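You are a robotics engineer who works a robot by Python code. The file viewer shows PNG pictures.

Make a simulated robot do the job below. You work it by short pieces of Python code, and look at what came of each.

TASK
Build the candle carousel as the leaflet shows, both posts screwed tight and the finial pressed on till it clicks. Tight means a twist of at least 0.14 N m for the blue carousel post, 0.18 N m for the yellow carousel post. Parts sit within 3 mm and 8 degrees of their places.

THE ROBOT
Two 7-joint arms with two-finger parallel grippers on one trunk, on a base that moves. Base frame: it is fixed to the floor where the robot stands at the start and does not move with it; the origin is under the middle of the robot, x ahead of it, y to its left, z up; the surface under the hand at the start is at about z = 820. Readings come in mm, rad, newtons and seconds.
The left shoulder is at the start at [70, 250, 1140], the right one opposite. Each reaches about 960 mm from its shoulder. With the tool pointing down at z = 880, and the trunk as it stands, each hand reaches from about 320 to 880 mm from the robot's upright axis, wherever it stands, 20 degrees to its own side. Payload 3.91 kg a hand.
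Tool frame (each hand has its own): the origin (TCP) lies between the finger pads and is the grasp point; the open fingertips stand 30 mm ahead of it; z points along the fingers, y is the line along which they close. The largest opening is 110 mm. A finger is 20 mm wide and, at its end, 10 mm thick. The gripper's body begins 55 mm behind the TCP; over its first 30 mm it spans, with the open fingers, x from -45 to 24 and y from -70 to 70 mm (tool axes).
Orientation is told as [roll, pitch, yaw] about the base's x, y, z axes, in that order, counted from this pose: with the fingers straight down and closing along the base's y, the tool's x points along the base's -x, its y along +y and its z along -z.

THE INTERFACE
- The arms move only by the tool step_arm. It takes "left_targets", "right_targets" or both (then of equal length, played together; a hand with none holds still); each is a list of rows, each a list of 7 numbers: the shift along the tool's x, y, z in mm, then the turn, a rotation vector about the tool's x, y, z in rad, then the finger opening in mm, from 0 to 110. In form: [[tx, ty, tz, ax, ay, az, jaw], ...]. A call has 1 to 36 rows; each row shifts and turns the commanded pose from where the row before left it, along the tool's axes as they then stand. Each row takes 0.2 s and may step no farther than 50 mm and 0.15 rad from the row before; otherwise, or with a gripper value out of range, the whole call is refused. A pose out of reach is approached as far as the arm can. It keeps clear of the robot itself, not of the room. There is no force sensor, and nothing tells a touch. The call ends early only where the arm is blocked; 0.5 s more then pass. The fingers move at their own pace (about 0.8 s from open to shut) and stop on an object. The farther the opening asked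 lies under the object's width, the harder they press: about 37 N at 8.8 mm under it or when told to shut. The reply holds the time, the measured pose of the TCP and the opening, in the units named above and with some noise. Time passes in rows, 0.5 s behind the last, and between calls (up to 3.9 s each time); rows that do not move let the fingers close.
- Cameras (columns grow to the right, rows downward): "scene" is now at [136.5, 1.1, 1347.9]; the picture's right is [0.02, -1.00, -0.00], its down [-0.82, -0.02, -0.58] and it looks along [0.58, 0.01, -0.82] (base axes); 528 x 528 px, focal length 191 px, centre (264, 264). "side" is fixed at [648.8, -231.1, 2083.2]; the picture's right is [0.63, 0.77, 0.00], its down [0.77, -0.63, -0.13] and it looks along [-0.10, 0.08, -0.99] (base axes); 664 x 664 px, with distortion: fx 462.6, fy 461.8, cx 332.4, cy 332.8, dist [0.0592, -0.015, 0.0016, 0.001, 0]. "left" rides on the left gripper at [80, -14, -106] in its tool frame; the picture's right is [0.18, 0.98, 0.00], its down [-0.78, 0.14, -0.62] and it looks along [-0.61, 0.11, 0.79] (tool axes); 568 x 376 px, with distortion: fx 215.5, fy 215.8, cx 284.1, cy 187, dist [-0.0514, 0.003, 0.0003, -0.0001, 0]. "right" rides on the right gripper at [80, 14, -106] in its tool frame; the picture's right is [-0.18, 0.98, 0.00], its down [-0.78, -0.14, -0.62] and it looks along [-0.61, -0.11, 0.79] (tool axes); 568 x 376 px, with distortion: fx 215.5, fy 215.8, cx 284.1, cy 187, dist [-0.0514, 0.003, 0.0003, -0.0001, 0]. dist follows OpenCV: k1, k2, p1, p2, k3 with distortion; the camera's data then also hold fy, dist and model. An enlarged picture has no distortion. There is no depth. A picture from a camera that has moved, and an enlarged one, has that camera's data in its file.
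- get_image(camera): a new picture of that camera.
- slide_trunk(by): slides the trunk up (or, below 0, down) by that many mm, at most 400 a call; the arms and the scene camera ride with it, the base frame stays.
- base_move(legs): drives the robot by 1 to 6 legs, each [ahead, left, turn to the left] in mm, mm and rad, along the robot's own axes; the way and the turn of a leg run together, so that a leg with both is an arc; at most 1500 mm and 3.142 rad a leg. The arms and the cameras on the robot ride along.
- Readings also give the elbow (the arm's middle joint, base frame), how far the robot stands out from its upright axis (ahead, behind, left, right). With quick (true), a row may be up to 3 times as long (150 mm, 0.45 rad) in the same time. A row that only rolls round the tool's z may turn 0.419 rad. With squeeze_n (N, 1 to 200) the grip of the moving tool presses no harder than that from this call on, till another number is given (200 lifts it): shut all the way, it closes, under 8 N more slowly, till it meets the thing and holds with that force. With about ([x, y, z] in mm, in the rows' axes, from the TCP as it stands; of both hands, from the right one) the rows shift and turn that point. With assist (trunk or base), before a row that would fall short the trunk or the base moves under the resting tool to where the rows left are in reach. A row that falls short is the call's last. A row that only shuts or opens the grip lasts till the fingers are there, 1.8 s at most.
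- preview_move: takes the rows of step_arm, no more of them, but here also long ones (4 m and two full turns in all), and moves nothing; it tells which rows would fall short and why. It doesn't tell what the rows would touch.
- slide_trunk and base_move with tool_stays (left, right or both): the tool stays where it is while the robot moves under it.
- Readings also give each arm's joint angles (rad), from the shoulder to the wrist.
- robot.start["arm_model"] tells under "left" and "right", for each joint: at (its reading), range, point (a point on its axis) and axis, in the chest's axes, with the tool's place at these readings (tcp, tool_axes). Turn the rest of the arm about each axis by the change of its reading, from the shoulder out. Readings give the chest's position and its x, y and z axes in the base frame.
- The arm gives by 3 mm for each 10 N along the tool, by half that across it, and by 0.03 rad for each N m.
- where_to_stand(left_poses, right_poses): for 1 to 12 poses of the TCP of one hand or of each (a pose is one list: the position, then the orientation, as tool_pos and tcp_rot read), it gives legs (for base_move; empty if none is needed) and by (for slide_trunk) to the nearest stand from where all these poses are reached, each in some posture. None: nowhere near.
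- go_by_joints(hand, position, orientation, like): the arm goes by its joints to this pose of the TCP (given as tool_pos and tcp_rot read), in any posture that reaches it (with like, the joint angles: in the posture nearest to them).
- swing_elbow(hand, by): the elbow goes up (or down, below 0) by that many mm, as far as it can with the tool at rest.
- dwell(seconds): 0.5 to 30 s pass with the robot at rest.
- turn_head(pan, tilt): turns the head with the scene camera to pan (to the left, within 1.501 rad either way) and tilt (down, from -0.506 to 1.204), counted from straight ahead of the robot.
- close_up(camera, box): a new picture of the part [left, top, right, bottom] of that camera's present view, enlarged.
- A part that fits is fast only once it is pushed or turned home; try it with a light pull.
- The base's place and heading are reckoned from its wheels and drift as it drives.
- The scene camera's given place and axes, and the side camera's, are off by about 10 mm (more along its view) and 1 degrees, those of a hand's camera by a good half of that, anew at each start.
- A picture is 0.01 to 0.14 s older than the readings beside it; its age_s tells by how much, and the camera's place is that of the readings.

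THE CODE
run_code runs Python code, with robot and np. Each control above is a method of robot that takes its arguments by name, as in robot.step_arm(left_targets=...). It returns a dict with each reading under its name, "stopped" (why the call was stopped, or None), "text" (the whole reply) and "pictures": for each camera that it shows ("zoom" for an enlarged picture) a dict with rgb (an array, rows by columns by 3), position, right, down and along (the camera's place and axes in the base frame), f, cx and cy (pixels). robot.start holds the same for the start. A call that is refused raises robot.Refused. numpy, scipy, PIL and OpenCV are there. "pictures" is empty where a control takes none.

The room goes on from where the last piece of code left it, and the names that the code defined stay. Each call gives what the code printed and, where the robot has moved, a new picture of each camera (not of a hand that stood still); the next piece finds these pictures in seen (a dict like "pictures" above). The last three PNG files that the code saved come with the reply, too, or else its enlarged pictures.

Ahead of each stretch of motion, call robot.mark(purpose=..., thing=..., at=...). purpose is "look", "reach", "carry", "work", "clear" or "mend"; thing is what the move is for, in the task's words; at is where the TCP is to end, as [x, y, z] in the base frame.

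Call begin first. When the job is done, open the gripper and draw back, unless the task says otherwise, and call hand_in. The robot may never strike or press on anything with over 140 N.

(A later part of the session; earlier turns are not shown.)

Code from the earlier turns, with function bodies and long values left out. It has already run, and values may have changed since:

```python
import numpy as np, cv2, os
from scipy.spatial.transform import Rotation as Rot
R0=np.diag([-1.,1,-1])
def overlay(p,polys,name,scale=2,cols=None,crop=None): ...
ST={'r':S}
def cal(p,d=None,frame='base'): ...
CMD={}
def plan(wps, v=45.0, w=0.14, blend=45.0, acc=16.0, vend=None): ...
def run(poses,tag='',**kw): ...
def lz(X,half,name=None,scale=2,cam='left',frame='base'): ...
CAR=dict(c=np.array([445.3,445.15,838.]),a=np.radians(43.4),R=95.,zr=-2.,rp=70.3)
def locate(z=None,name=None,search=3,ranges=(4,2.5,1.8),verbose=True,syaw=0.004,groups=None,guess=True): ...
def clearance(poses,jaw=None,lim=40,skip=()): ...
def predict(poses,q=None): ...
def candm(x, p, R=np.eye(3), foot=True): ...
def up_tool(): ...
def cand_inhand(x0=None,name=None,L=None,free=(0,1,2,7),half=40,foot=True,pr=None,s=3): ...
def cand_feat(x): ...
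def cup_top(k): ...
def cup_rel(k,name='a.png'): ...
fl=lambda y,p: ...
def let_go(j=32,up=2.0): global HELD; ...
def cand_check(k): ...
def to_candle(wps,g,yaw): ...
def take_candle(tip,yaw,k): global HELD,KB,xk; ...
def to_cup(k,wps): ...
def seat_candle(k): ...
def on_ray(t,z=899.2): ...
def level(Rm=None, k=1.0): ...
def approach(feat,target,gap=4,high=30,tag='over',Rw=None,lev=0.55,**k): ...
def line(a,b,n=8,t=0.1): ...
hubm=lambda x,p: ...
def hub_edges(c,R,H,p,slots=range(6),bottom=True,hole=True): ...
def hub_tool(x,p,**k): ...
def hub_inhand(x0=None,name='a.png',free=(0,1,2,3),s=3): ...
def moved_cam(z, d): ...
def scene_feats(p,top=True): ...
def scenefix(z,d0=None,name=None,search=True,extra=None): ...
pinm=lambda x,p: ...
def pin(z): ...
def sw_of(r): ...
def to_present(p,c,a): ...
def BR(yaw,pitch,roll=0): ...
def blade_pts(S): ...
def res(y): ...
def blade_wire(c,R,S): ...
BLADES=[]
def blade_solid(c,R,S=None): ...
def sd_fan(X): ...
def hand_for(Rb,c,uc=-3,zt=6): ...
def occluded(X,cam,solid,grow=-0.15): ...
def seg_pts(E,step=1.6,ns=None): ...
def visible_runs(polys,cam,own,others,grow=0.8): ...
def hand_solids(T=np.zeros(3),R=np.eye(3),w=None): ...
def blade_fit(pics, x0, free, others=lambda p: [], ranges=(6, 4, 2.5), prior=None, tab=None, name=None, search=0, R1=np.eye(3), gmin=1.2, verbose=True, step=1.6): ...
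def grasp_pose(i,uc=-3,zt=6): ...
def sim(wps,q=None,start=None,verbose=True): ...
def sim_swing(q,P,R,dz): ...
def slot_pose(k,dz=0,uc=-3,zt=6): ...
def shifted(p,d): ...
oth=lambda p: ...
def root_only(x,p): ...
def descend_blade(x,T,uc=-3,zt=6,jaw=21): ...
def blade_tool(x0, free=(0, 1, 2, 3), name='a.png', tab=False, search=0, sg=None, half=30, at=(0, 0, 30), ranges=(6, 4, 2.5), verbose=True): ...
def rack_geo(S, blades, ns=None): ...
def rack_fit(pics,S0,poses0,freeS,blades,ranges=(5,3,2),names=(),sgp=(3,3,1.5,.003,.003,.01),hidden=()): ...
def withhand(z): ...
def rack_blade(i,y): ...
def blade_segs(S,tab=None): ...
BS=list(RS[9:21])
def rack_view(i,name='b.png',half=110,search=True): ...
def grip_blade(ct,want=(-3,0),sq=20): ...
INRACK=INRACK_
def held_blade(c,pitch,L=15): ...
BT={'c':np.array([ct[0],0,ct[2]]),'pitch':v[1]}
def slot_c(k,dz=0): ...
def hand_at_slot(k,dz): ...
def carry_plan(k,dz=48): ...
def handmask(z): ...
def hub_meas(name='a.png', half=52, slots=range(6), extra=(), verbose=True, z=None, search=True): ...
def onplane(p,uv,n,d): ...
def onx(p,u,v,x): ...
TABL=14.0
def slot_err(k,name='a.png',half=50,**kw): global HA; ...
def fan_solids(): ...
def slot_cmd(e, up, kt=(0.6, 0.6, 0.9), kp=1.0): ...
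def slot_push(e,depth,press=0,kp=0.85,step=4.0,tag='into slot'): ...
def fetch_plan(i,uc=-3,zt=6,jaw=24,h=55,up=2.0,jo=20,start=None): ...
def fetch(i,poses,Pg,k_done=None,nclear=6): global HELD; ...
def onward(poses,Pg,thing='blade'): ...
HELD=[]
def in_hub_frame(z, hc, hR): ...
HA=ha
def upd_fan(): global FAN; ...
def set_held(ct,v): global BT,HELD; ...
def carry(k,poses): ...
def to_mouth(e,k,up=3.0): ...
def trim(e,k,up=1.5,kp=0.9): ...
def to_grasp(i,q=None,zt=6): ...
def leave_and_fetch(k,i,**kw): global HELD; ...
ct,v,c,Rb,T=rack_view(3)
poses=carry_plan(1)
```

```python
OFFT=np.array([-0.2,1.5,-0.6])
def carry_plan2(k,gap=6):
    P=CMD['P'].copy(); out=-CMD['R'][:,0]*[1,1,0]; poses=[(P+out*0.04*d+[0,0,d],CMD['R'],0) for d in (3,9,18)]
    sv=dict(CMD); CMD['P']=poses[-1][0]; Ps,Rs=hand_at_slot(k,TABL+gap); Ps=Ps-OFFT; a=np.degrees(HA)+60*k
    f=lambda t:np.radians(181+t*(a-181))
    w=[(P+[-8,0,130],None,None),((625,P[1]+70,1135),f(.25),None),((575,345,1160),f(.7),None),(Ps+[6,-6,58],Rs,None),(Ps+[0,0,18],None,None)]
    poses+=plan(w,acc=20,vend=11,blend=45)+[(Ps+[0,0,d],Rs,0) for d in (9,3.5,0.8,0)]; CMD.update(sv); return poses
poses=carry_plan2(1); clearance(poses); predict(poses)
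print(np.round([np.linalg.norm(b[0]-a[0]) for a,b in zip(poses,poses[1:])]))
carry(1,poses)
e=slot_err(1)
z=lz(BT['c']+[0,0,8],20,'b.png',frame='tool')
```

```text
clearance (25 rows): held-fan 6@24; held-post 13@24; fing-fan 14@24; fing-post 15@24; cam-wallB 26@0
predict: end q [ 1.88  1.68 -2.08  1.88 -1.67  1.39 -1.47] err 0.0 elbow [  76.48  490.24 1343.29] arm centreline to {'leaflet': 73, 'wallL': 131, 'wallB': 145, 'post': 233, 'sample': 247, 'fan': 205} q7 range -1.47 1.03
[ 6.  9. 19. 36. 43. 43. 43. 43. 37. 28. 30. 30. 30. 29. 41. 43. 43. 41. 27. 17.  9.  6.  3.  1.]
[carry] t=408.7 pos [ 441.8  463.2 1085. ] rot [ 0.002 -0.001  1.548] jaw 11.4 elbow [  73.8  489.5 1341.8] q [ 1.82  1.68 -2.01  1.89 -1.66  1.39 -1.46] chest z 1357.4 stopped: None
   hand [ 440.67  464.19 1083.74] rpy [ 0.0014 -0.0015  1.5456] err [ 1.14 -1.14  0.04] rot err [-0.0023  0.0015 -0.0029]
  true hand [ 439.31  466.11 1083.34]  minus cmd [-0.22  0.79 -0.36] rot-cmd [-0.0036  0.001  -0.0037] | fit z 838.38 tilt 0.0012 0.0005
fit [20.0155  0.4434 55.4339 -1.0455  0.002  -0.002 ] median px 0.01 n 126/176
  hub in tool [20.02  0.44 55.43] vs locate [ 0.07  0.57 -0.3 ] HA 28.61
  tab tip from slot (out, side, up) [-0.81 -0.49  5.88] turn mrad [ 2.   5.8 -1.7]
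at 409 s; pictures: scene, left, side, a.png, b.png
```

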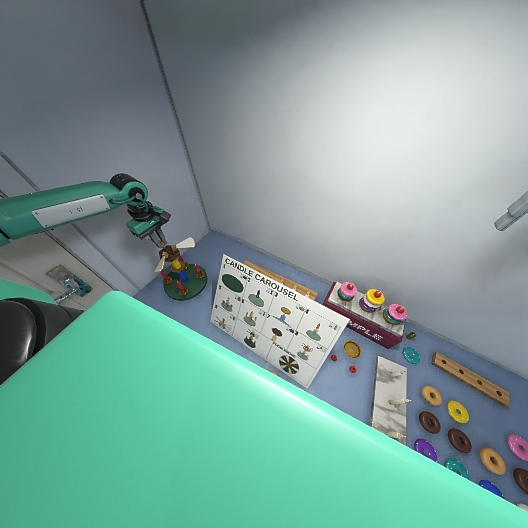

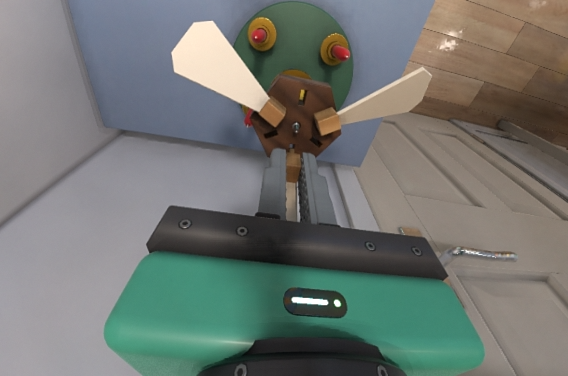

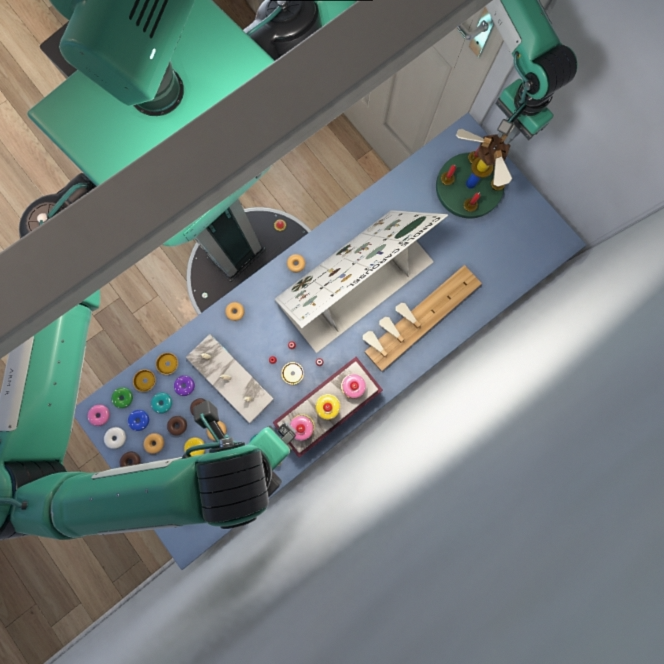

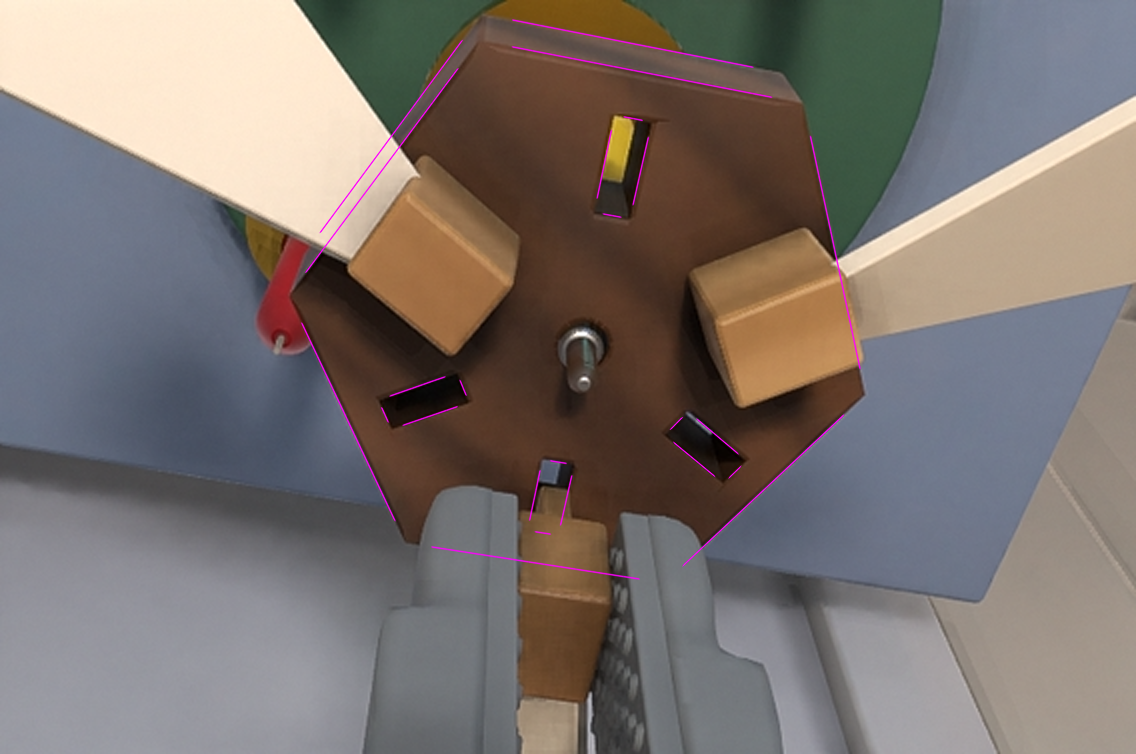

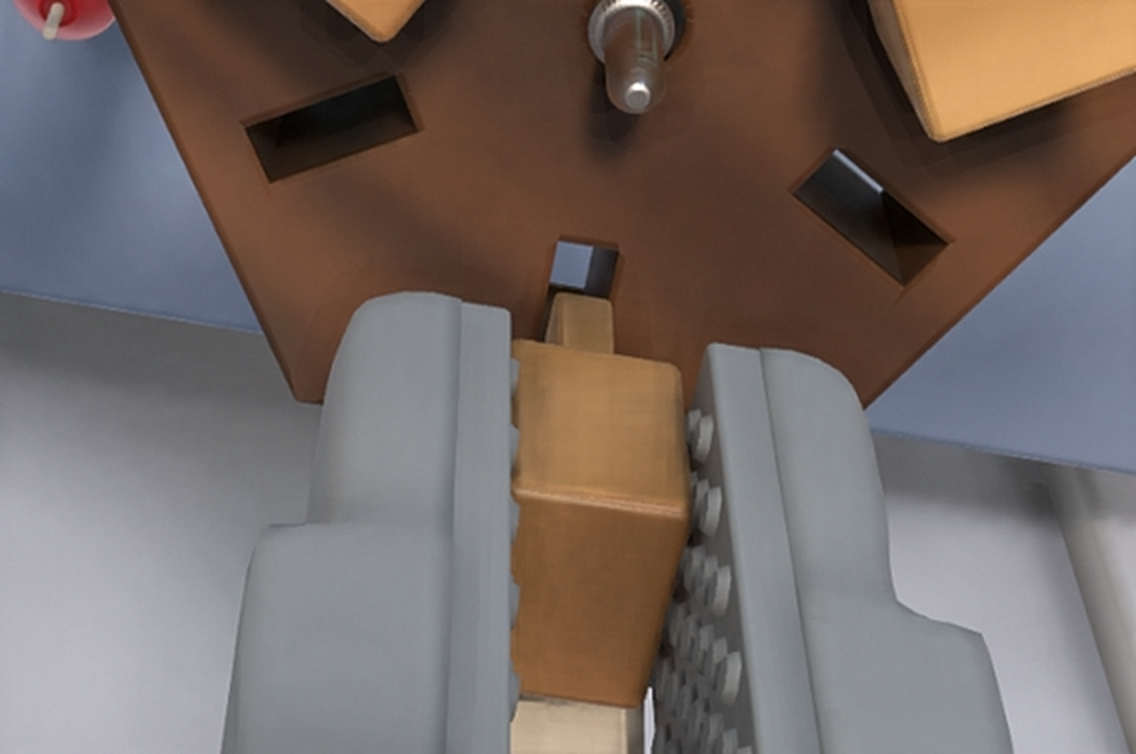

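```python
robot.mark(purpose='work',thing='blade',at=[float(a) for a in CMD['P']+[0,0,-20]])
e['o'][0]-=0.2
slot_push(e,TABL,1.2)
locate(); e=slot_err(1)
zs2=lz(ST['Th']+[0,0,-45],45,'c.png',cam='scene')
```

```text
[into slot] t=410.2 pos [ 441.1  466.2 1064.3] rot [0.002 0.    1.548] jaw 11.4 elbow [  79.7  492.3 1348.1] q [ 1.78  1.67 -2.04  1.87 -1.67  1.33 -1.46] chest z 1357.4 stopped: None
   hand [ 440.41  465.18 1062.64] rpy [ 0.0006 -0.0004  1.545 ] err [ 1.31 -0.72  0.02] rot err [-0.0051  0.0013 -0.0044]
  true hand [ 439.28  467.58 1062.95]  minus cmd [0.19 1.67 0.33] rot-cmd [-0.0052  0.0018 -0.0046] | fit z 837.69 tilt 0.0000 -0.0005
fit [21.0237  0.1011 35.0636 -1.0596  0.0011 -0.002 ] median px 0.03 n 117/176
  hub in tool [21.02  0.1  35.06] vs locate [-0.39  0.28 -0.28] HA 27.80
  tab tip from slot (out, side, up) [  0.16   0.2  -14.49] turn mrad [ 1.1  5.9 12.4]
at 410 s; pictures: scene, left, side, a.png, c.png
```

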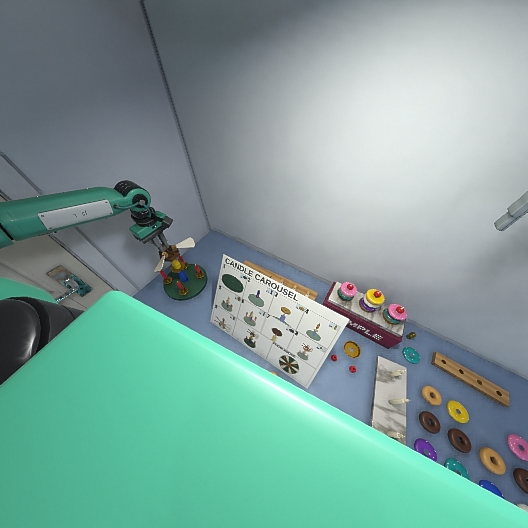

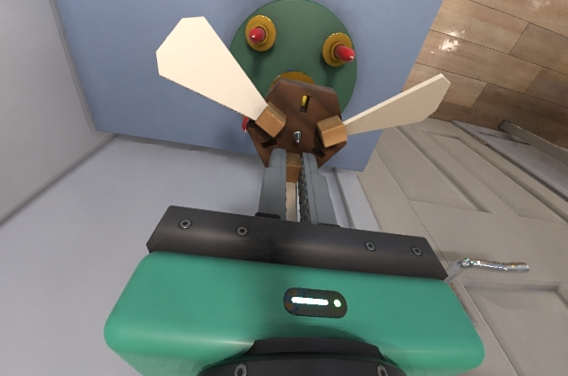

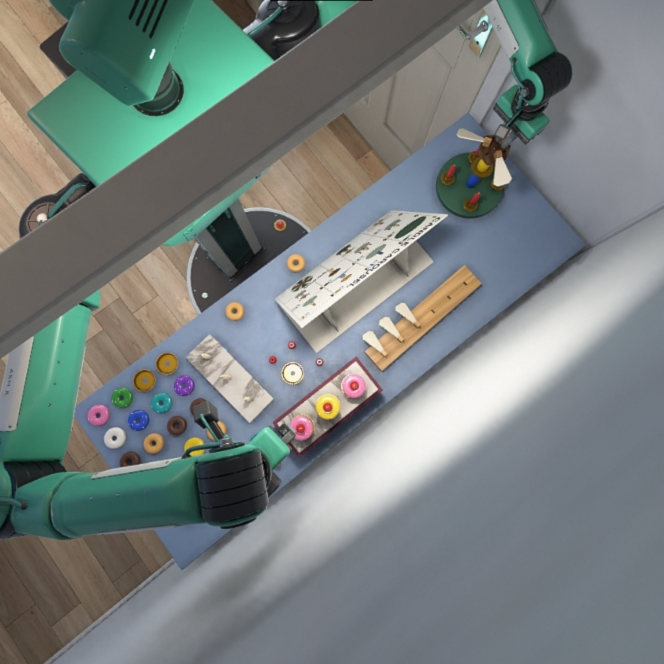

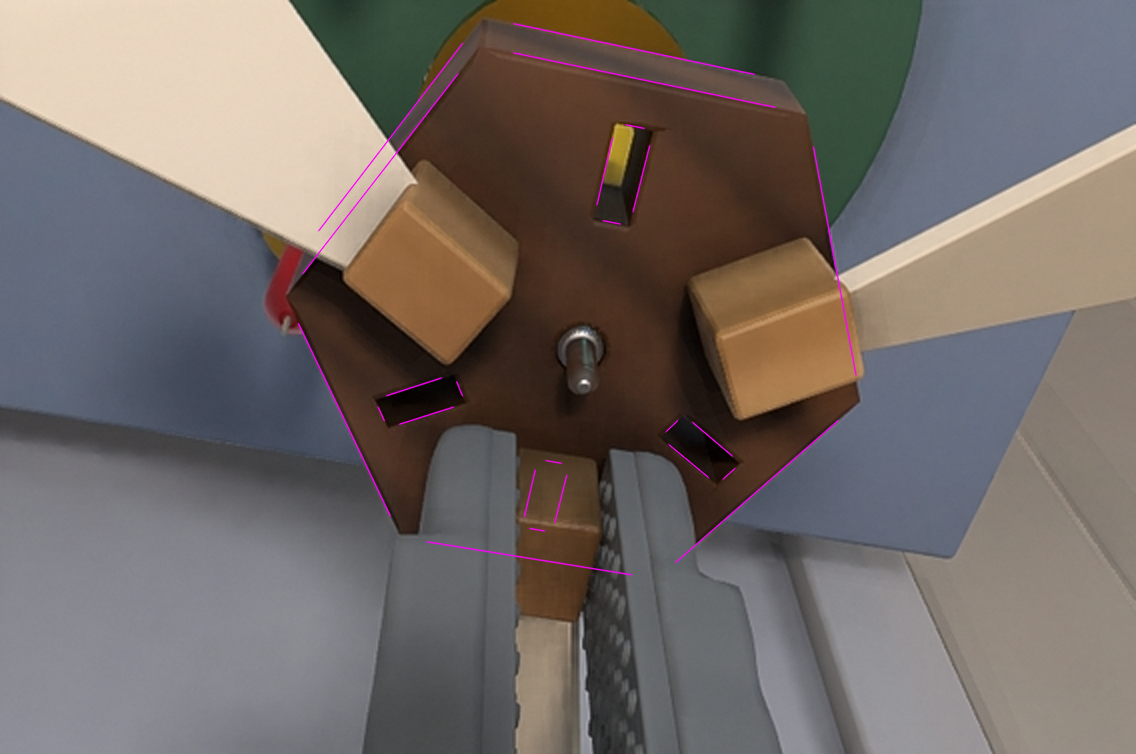

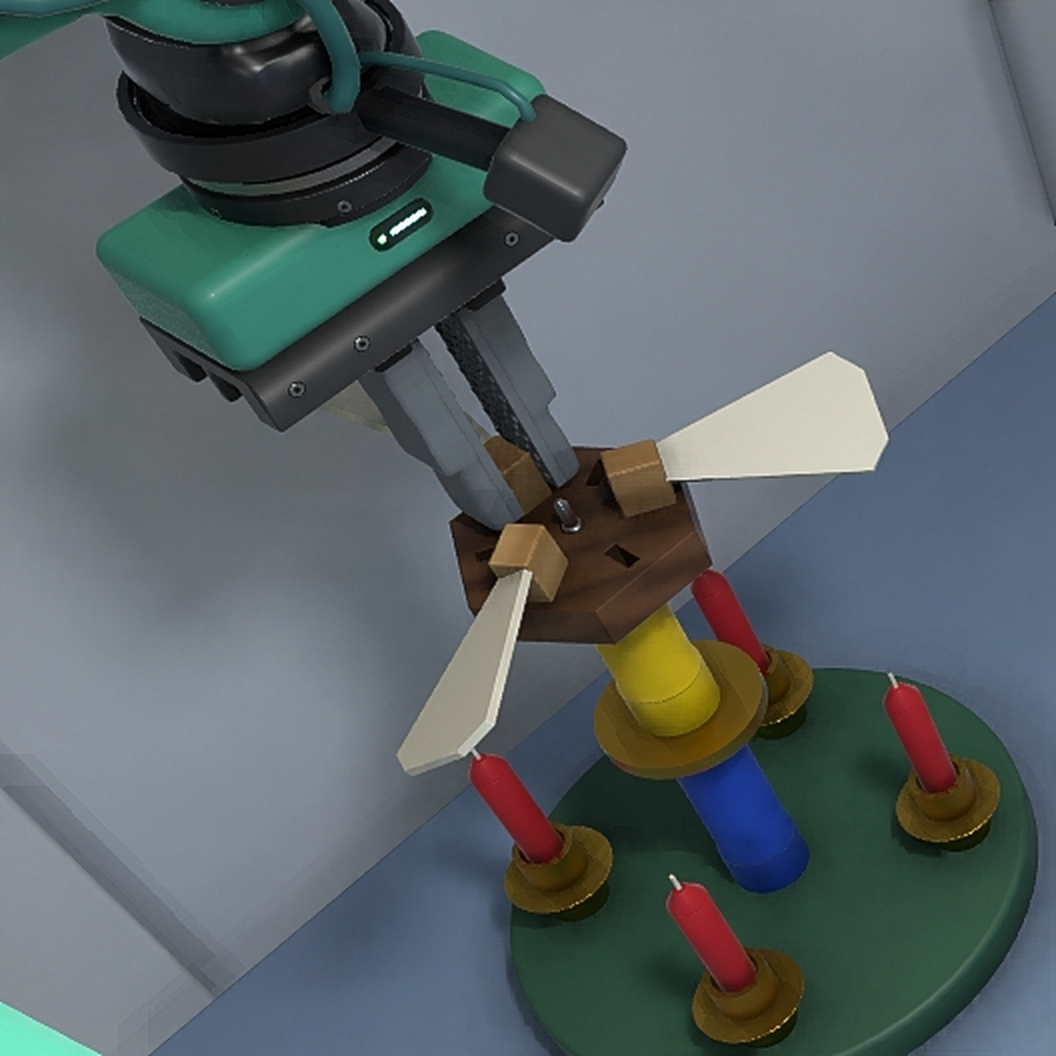

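```python
ZT=14.6
leave_and_fetch(1,2,zt=ZT,h=48)
ct,v,c,Rb,T=rack_view(2)
zs2=lz(np.r_[CAR['c'][:2],1000],60,'c.png',cam='scene')
```

```text
clearance (17 rows): fing-fan 9@0; fing-post 16@0; cam-wallB 29@10
predict: end q [ 1.44  0.59 -2.04  1.67 -1.86  1.01  1.15] err 0.0 elbow [ 450.86  331.46 1305.56] arm centreline to {'leaflet': 104, 'wallL': 130, 'wallB': 146, 'post': 214, 'sample': 201, 'fan': 208} q7 range -1.46 1.15
[let go] t=411.7 pos [ 440.4  464.9 1082.2] rot [0.002 0.    1.548] jaw 20.5 elbow [  76.2  488.6 1342.6] q [ 1.8   1.68 -2.    1.88 -1.66  1.39 -1.47] chest z 1357.4 stopped: None
   hand [ 438.1  465.  1082.2] rpy [-0.0011  0.001   1.5472] err [-0.99 -0.91  1.59] rot err [-0.0066 -0.0003 -0.0022]
[to next] t=416.4 pos [644.  59. 930.] rot [-0.003  0.104 -3.125] jaw 23.5 elbow [ 455.8  328.2 1319.5] q [ 1.49  0.57 -2.09  1.69 -1.84  0.97  1.17] chest z 1356.7 stopped: None
   hand [641.72  59.79 930.77] rpy [-0.0022  0.1034 -3.1248] err [-0.46 -0.62 -0.42] rot err [ 0.0022  0.0032 -0.0047]
  rack [643.94 240.57 840.66] tilt mrad [1.8 2.3] yaw 181.21 | blade in tool [-3.25 -0.52 89.31] turn mrad [-0.   0.9  4.1]
at 416 s; pictures: scene, left, side, b.png, c.png
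```

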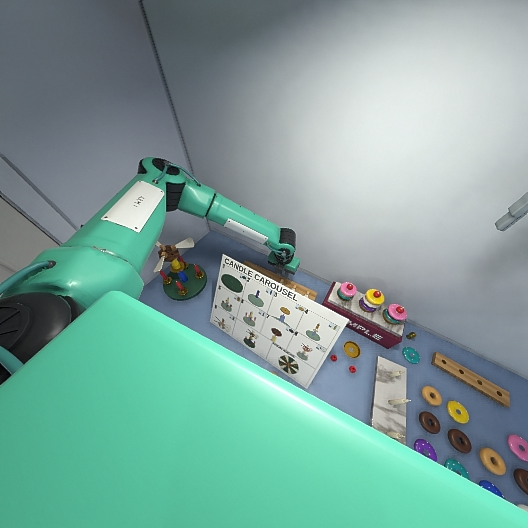

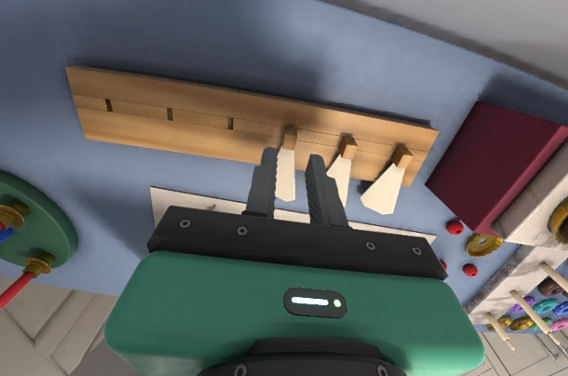

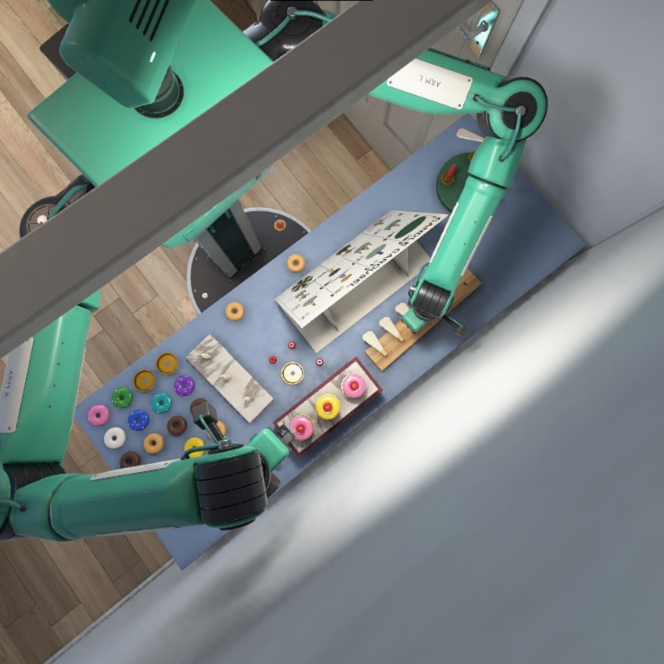

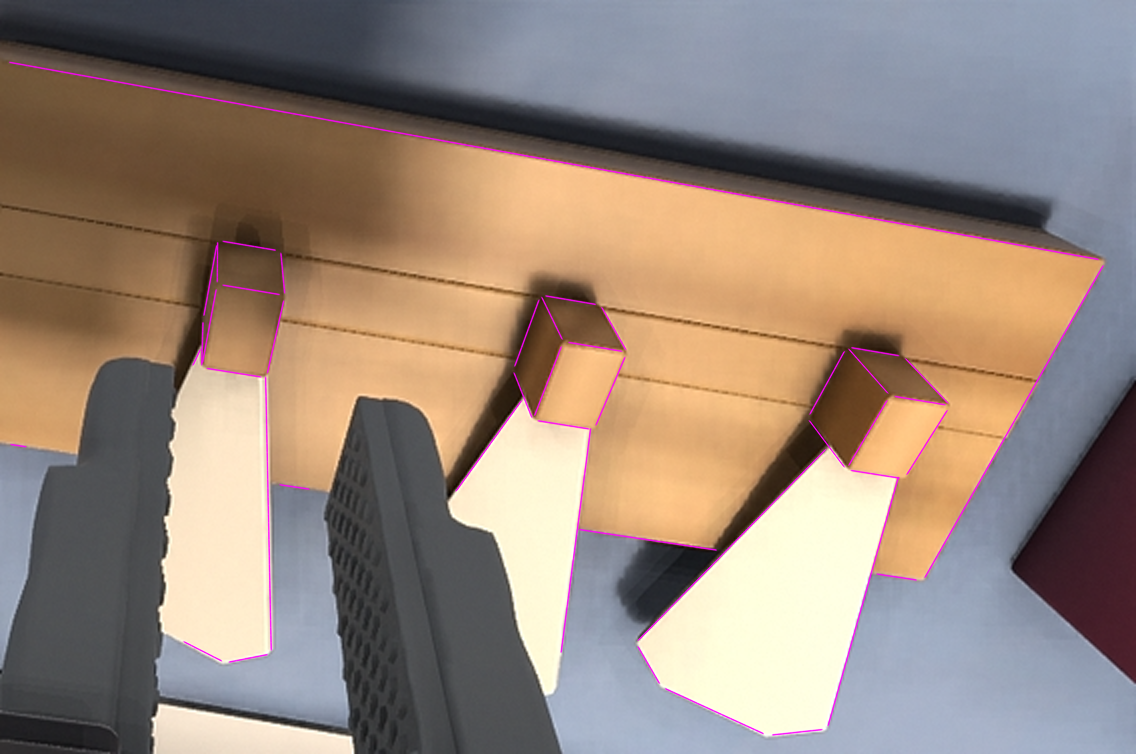

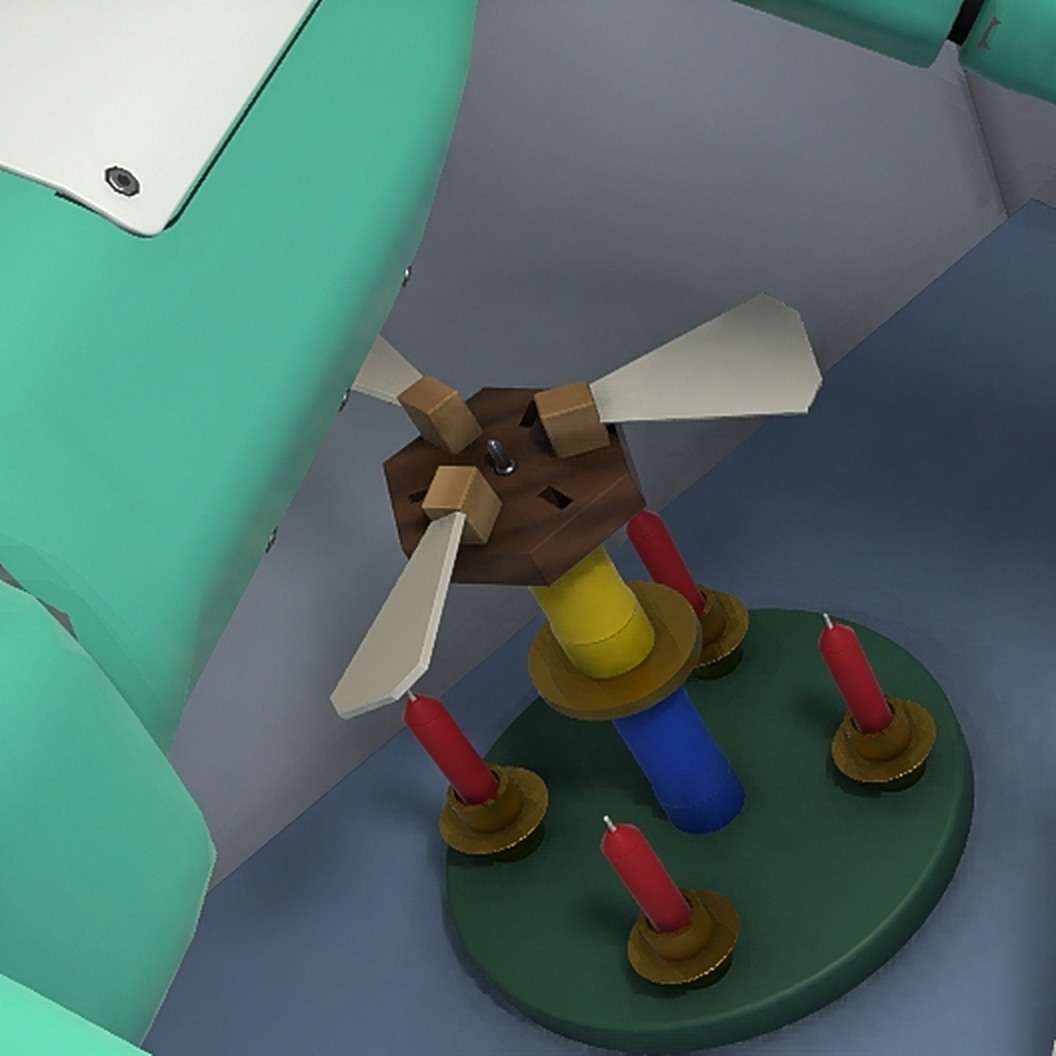

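```python
descend_blade(np.r_[c+[0,0.3,0],np.arctan2(Rb[1,0],Rb[0,0])],T,uc=-2.5,zt=ZT,jaw=19)
ct,v,c,Rb,T=rack_view(2)
z=lz(np.array([0,0,30]),20,frame='tool'); p=cal(z,frame='tool'); w=ST['r']['left_grip_width']/2
fb=[np.array([[10,s*w,10],[10,s*w,30],[-10,s*w,30],[-10,s*w,10]]) for s in(1,-1)]+[np.array([[10,s*w,30],[10,s*(w+10),30],[10,s*(w+10),10]]) for s in(1,-1)]
overlay(p,fb+blade_wire(ct,R0@Rot.from_rotvec(v).as_matrix(),BS),'a.png')
```

```text
predict: end q [ 1.41  0.54 -2.11  1.59 -1.87  0.91  1.15] err 0.0 elbow [ 461.39  314.3  1290.55] arm centreline to {'leaflet': 85, 'wallL': 301, 'wallB': 144, 'post': 278, 'sample': 189, 'fan': 239} q7 range 1.15 1.16
[at blade] t=417.5 pos [647.   59.7 885.7] rot [-0.002  0.103 -3.116] jaw 18.9 elbow [ 459.1  315.5 1290.2] q [ 1.41  0.54 -2.1   1.6  -1.88  0.93  1.16] chest z 1356.7 stopped: None
   hand [645.28  60.6  886.97] rpy [-0.0042  0.1031 -3.1175] err [-0.6  -0.89  0.33] rot err [0.0041 0.0037 0.0035]
  rack [643.77 240.67 839.96] tilt mrad [ 1.1 -0.3] yaw 181.20 | blade in tool [-2.54  0.14 45.93] turn mrad [ 3.4  3.9 -3.2]
at 418 s; pictures: scene, left, side, b.png, a.png
```

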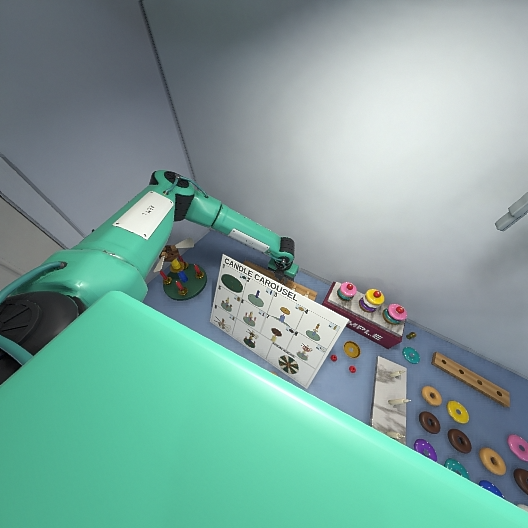

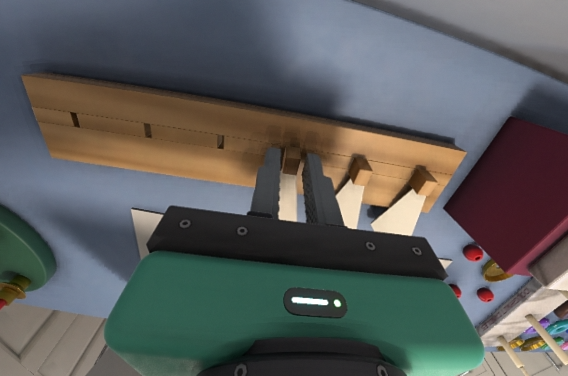

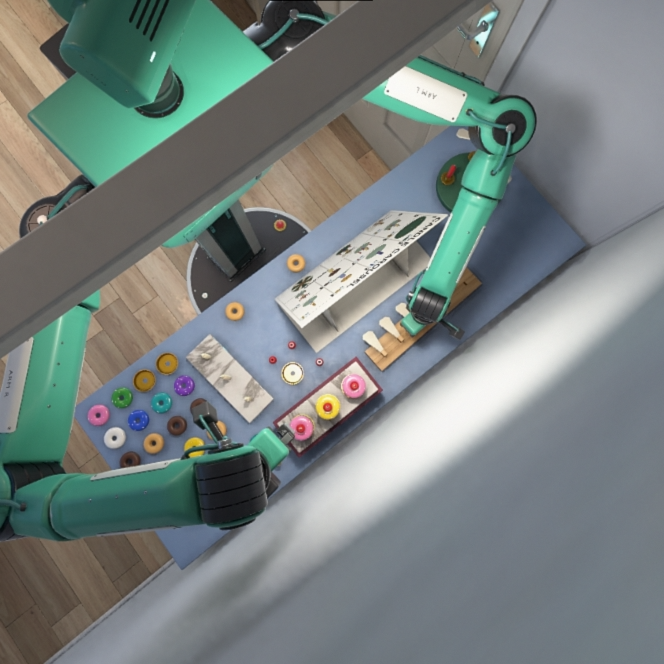

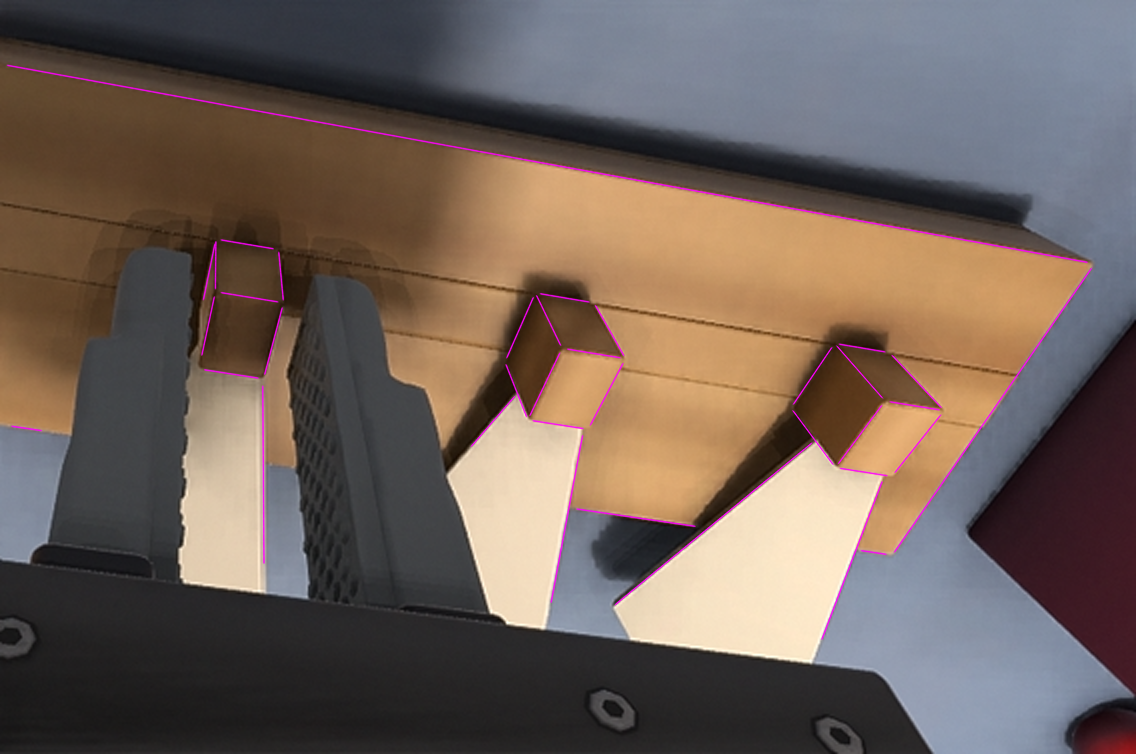

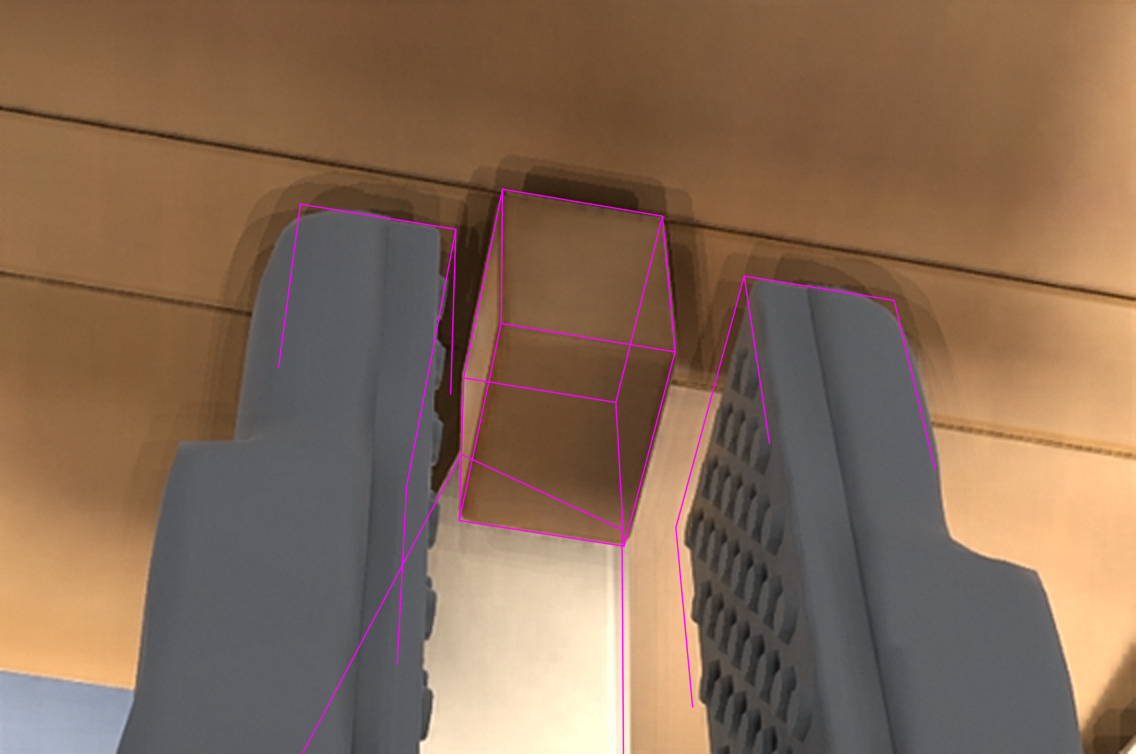

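```python
def grip_top(ct,want=(-2.5,0,44.4),sq=20):
    dx=ct[0]-want[0]; d=CMD['R']@np.array([0.85*dx if abs(dx)>0.8 else 0,0.9*ct[1],ct[2]-want[2]]); P=CMD['P']+d
    run(([(P,CMD['R'],CMD['jaw'])] if np.linalg.norm(d)>0.45 else [])+[(P,CMD['R'],0)],'grip blade',squeeze_n=sq)
grip_top(ct)
ct,v,c,Rb,T=rack_view(2)
z=lz(np.array([0,0,30]),20,frame='tool'); p=cal(z,frame='tool')
overlay(p,blade_wire(ct,R0@Rot.from_rotvec(v).as_matrix(),BS),'a.png')
set_held(ct,v); INRACK.remove(2)
poses=carry_plan2(0); clearance(poses); predict(poses)
```

```text
[grip blade] t=418.8 pos [647.9  59.1 885.1] rot [ 0.004  0.105 -3.115] jaw 11.1 elbow [ 457.9  316.1 1290.5] q [ 1.41  0.54 -2.1   1.59 -1.88  0.92  1.16] chest z 1356.7 stopped: None
   hand [647.82  62.21 886.13] rpy [ 0.0039  0.1068 -3.117 ] err [1.77 0.84 1.02] rot err [-0.0039 -0.0002  0.0032]
  rack [646.01 242.17 840.89] tilt mrad [ 0.6 -0.5] yaw 181.17 | blade in tool [-2.92 -0.12 44.02] turn mrad [-4.1  0.3 -4.3]
clearance (32 rows): held-fan 4@31; held-post 14@31; fing-fan 16@31; fing-post 22@31; cam-wallB 26@0
predict: end q [ 1.9   1.64 -2.08  1.87 -1.65  1.4  -2.5 ] err 0.0 elbow [  93.7   492.44 1345.02] arm centreline to {'leaflet': 85, 'wallL': 131, 'wallB': 144, 'post': 242, 'sample': 189, 'fan': 236} q7 range -2.5 1.16
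at 419 s; pictures: scene, left, side, b.png, a.png
```

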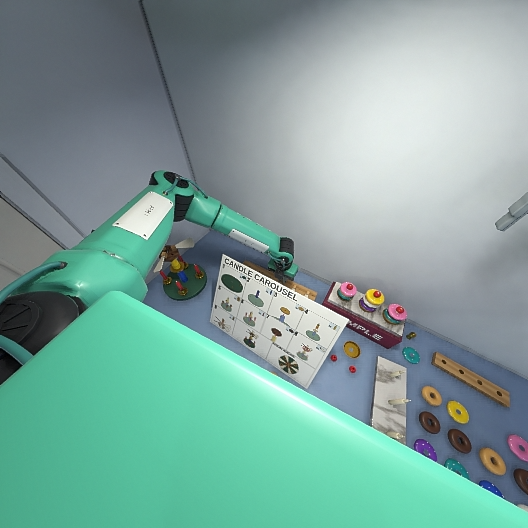

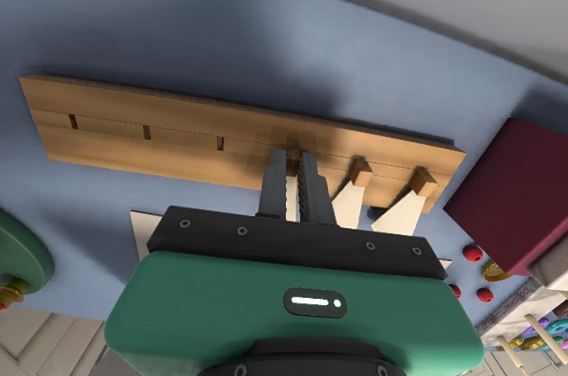

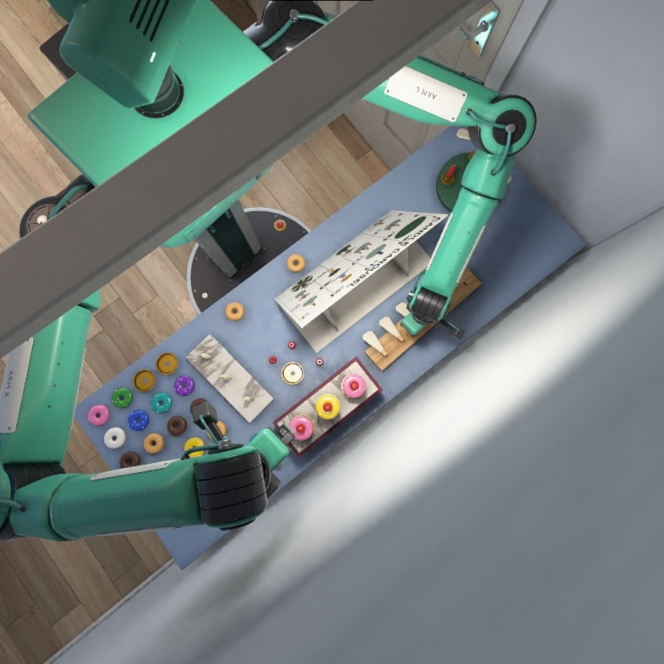

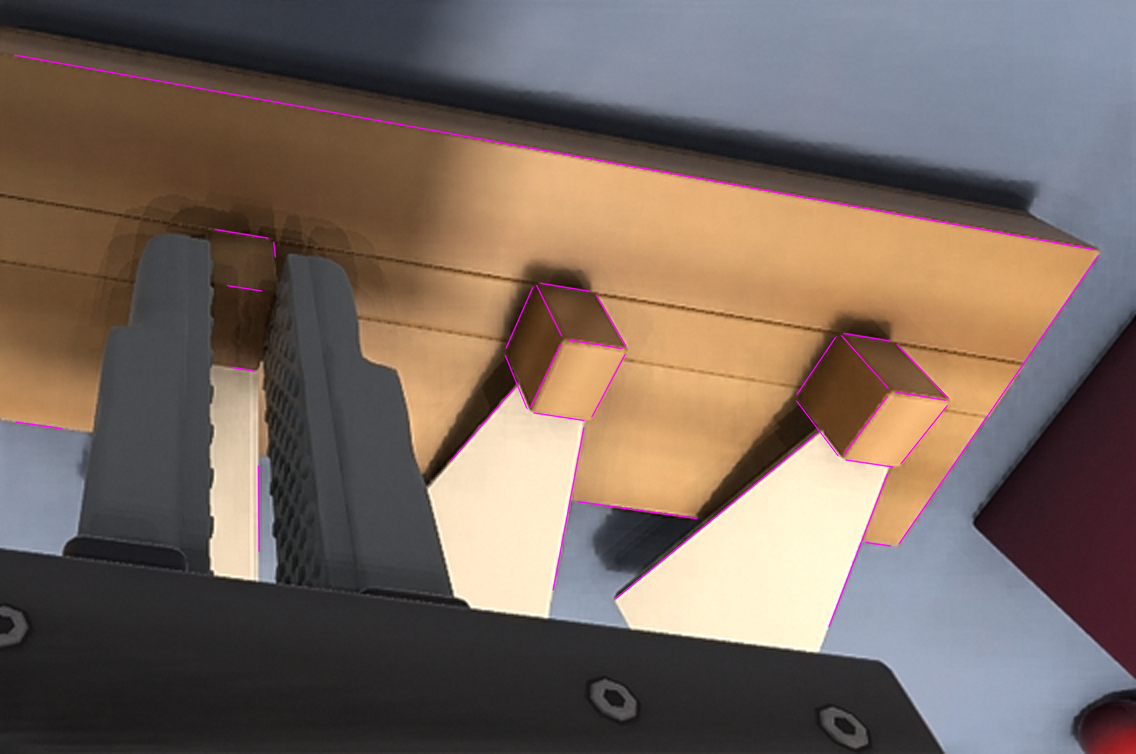

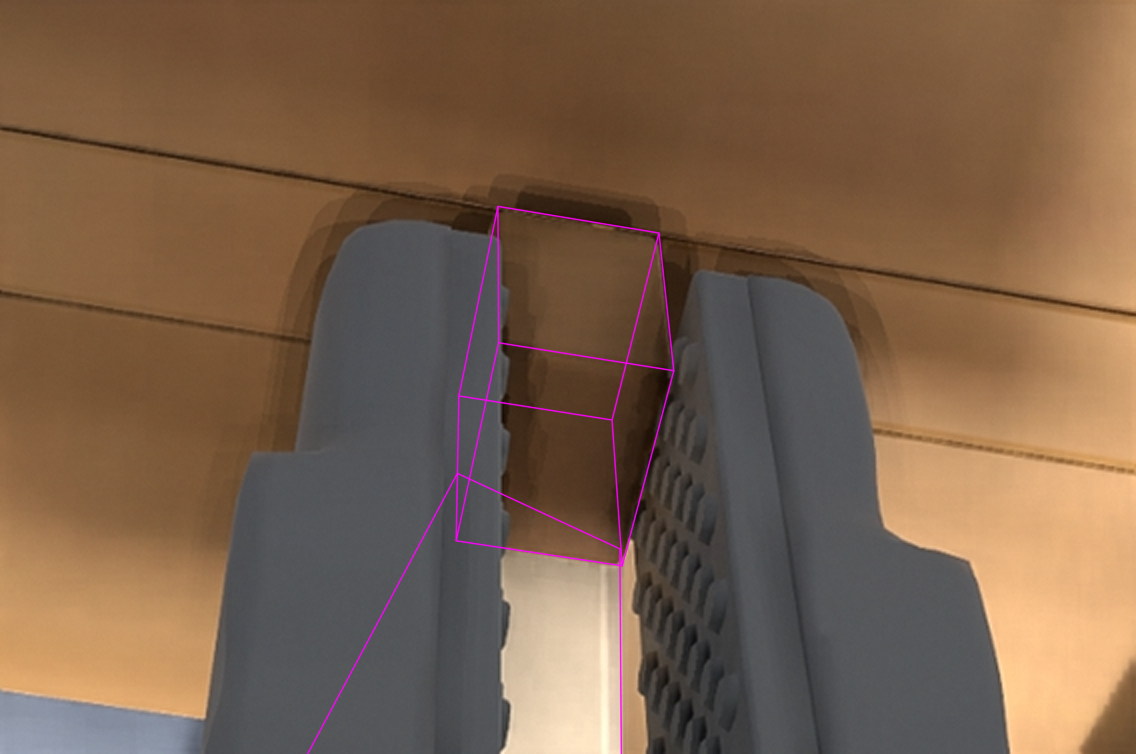

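```python
carry(0,poses)
e=slot_err(0)
z=lz(BT['c']+[0,0,0],20,frame='tool'); p=cal(z,frame='tool')
E,sol=blade_segs(BS,(5.5,2,11.5)); Rb=R0@BR(0,BT['pitch'])
overlay(p,[BT['c']+np.array(a)@Rb.T for a in E],'b.png')
zs2=lz(ST['Th']+[0,0,-45],45,cam='scene'); q2,d2=scenefix(zs2)
overlay(q2,[ST['Th']+(BT['c']+np.array(a)@Rb.T)@ST['Rt'].T for a in E],'c.png')
```

```text
[carry] t=426.1 pos [ 457.4  452.6 1091.6] rot [-0.001  0.002  0.492] jaw 11.1 elbow [  91.9  491.8 1350. ] q [ 1.79  1.64 -1.97  1.88 -1.64  1.4  -2.48] chest z 1358.6 stopped: None
   hand [ 456.77  452.19 1091.73] rpy [-0.0013  0.002   0.4901] err [-0.14 -1.89 -0.49] rot err [-0.0022  0.0014  0.005 ]
  true hand [ 456.36  455.23 1092.05]  minus cmd [-0.55  1.14 -0.17] rot-cmd [-0.0027  0.0013  0.0019] | fit z 837.68 tilt 0.0005 0.0001
fit [19.5703  0.955  63.7848 -0.0031 -0.0047 -0.0037] median px 0.22 n 100/158
  hub in tool [19.57  0.96 63.78] vs locate [ 0.02  0.66 -0.7 ] HA 27.73
  tab tip from slot (out, side, up) [-0.59 -0.86  5.69] turn mrad [-4.7  4.   3.1]
fit [-2.9303  5.1184 -8.8399  0.005  -0.0001 -0.0009] median px 0.24 n 266/305
at 426 s; pictures: scene, left, side, a.png, b.png, c.png
```

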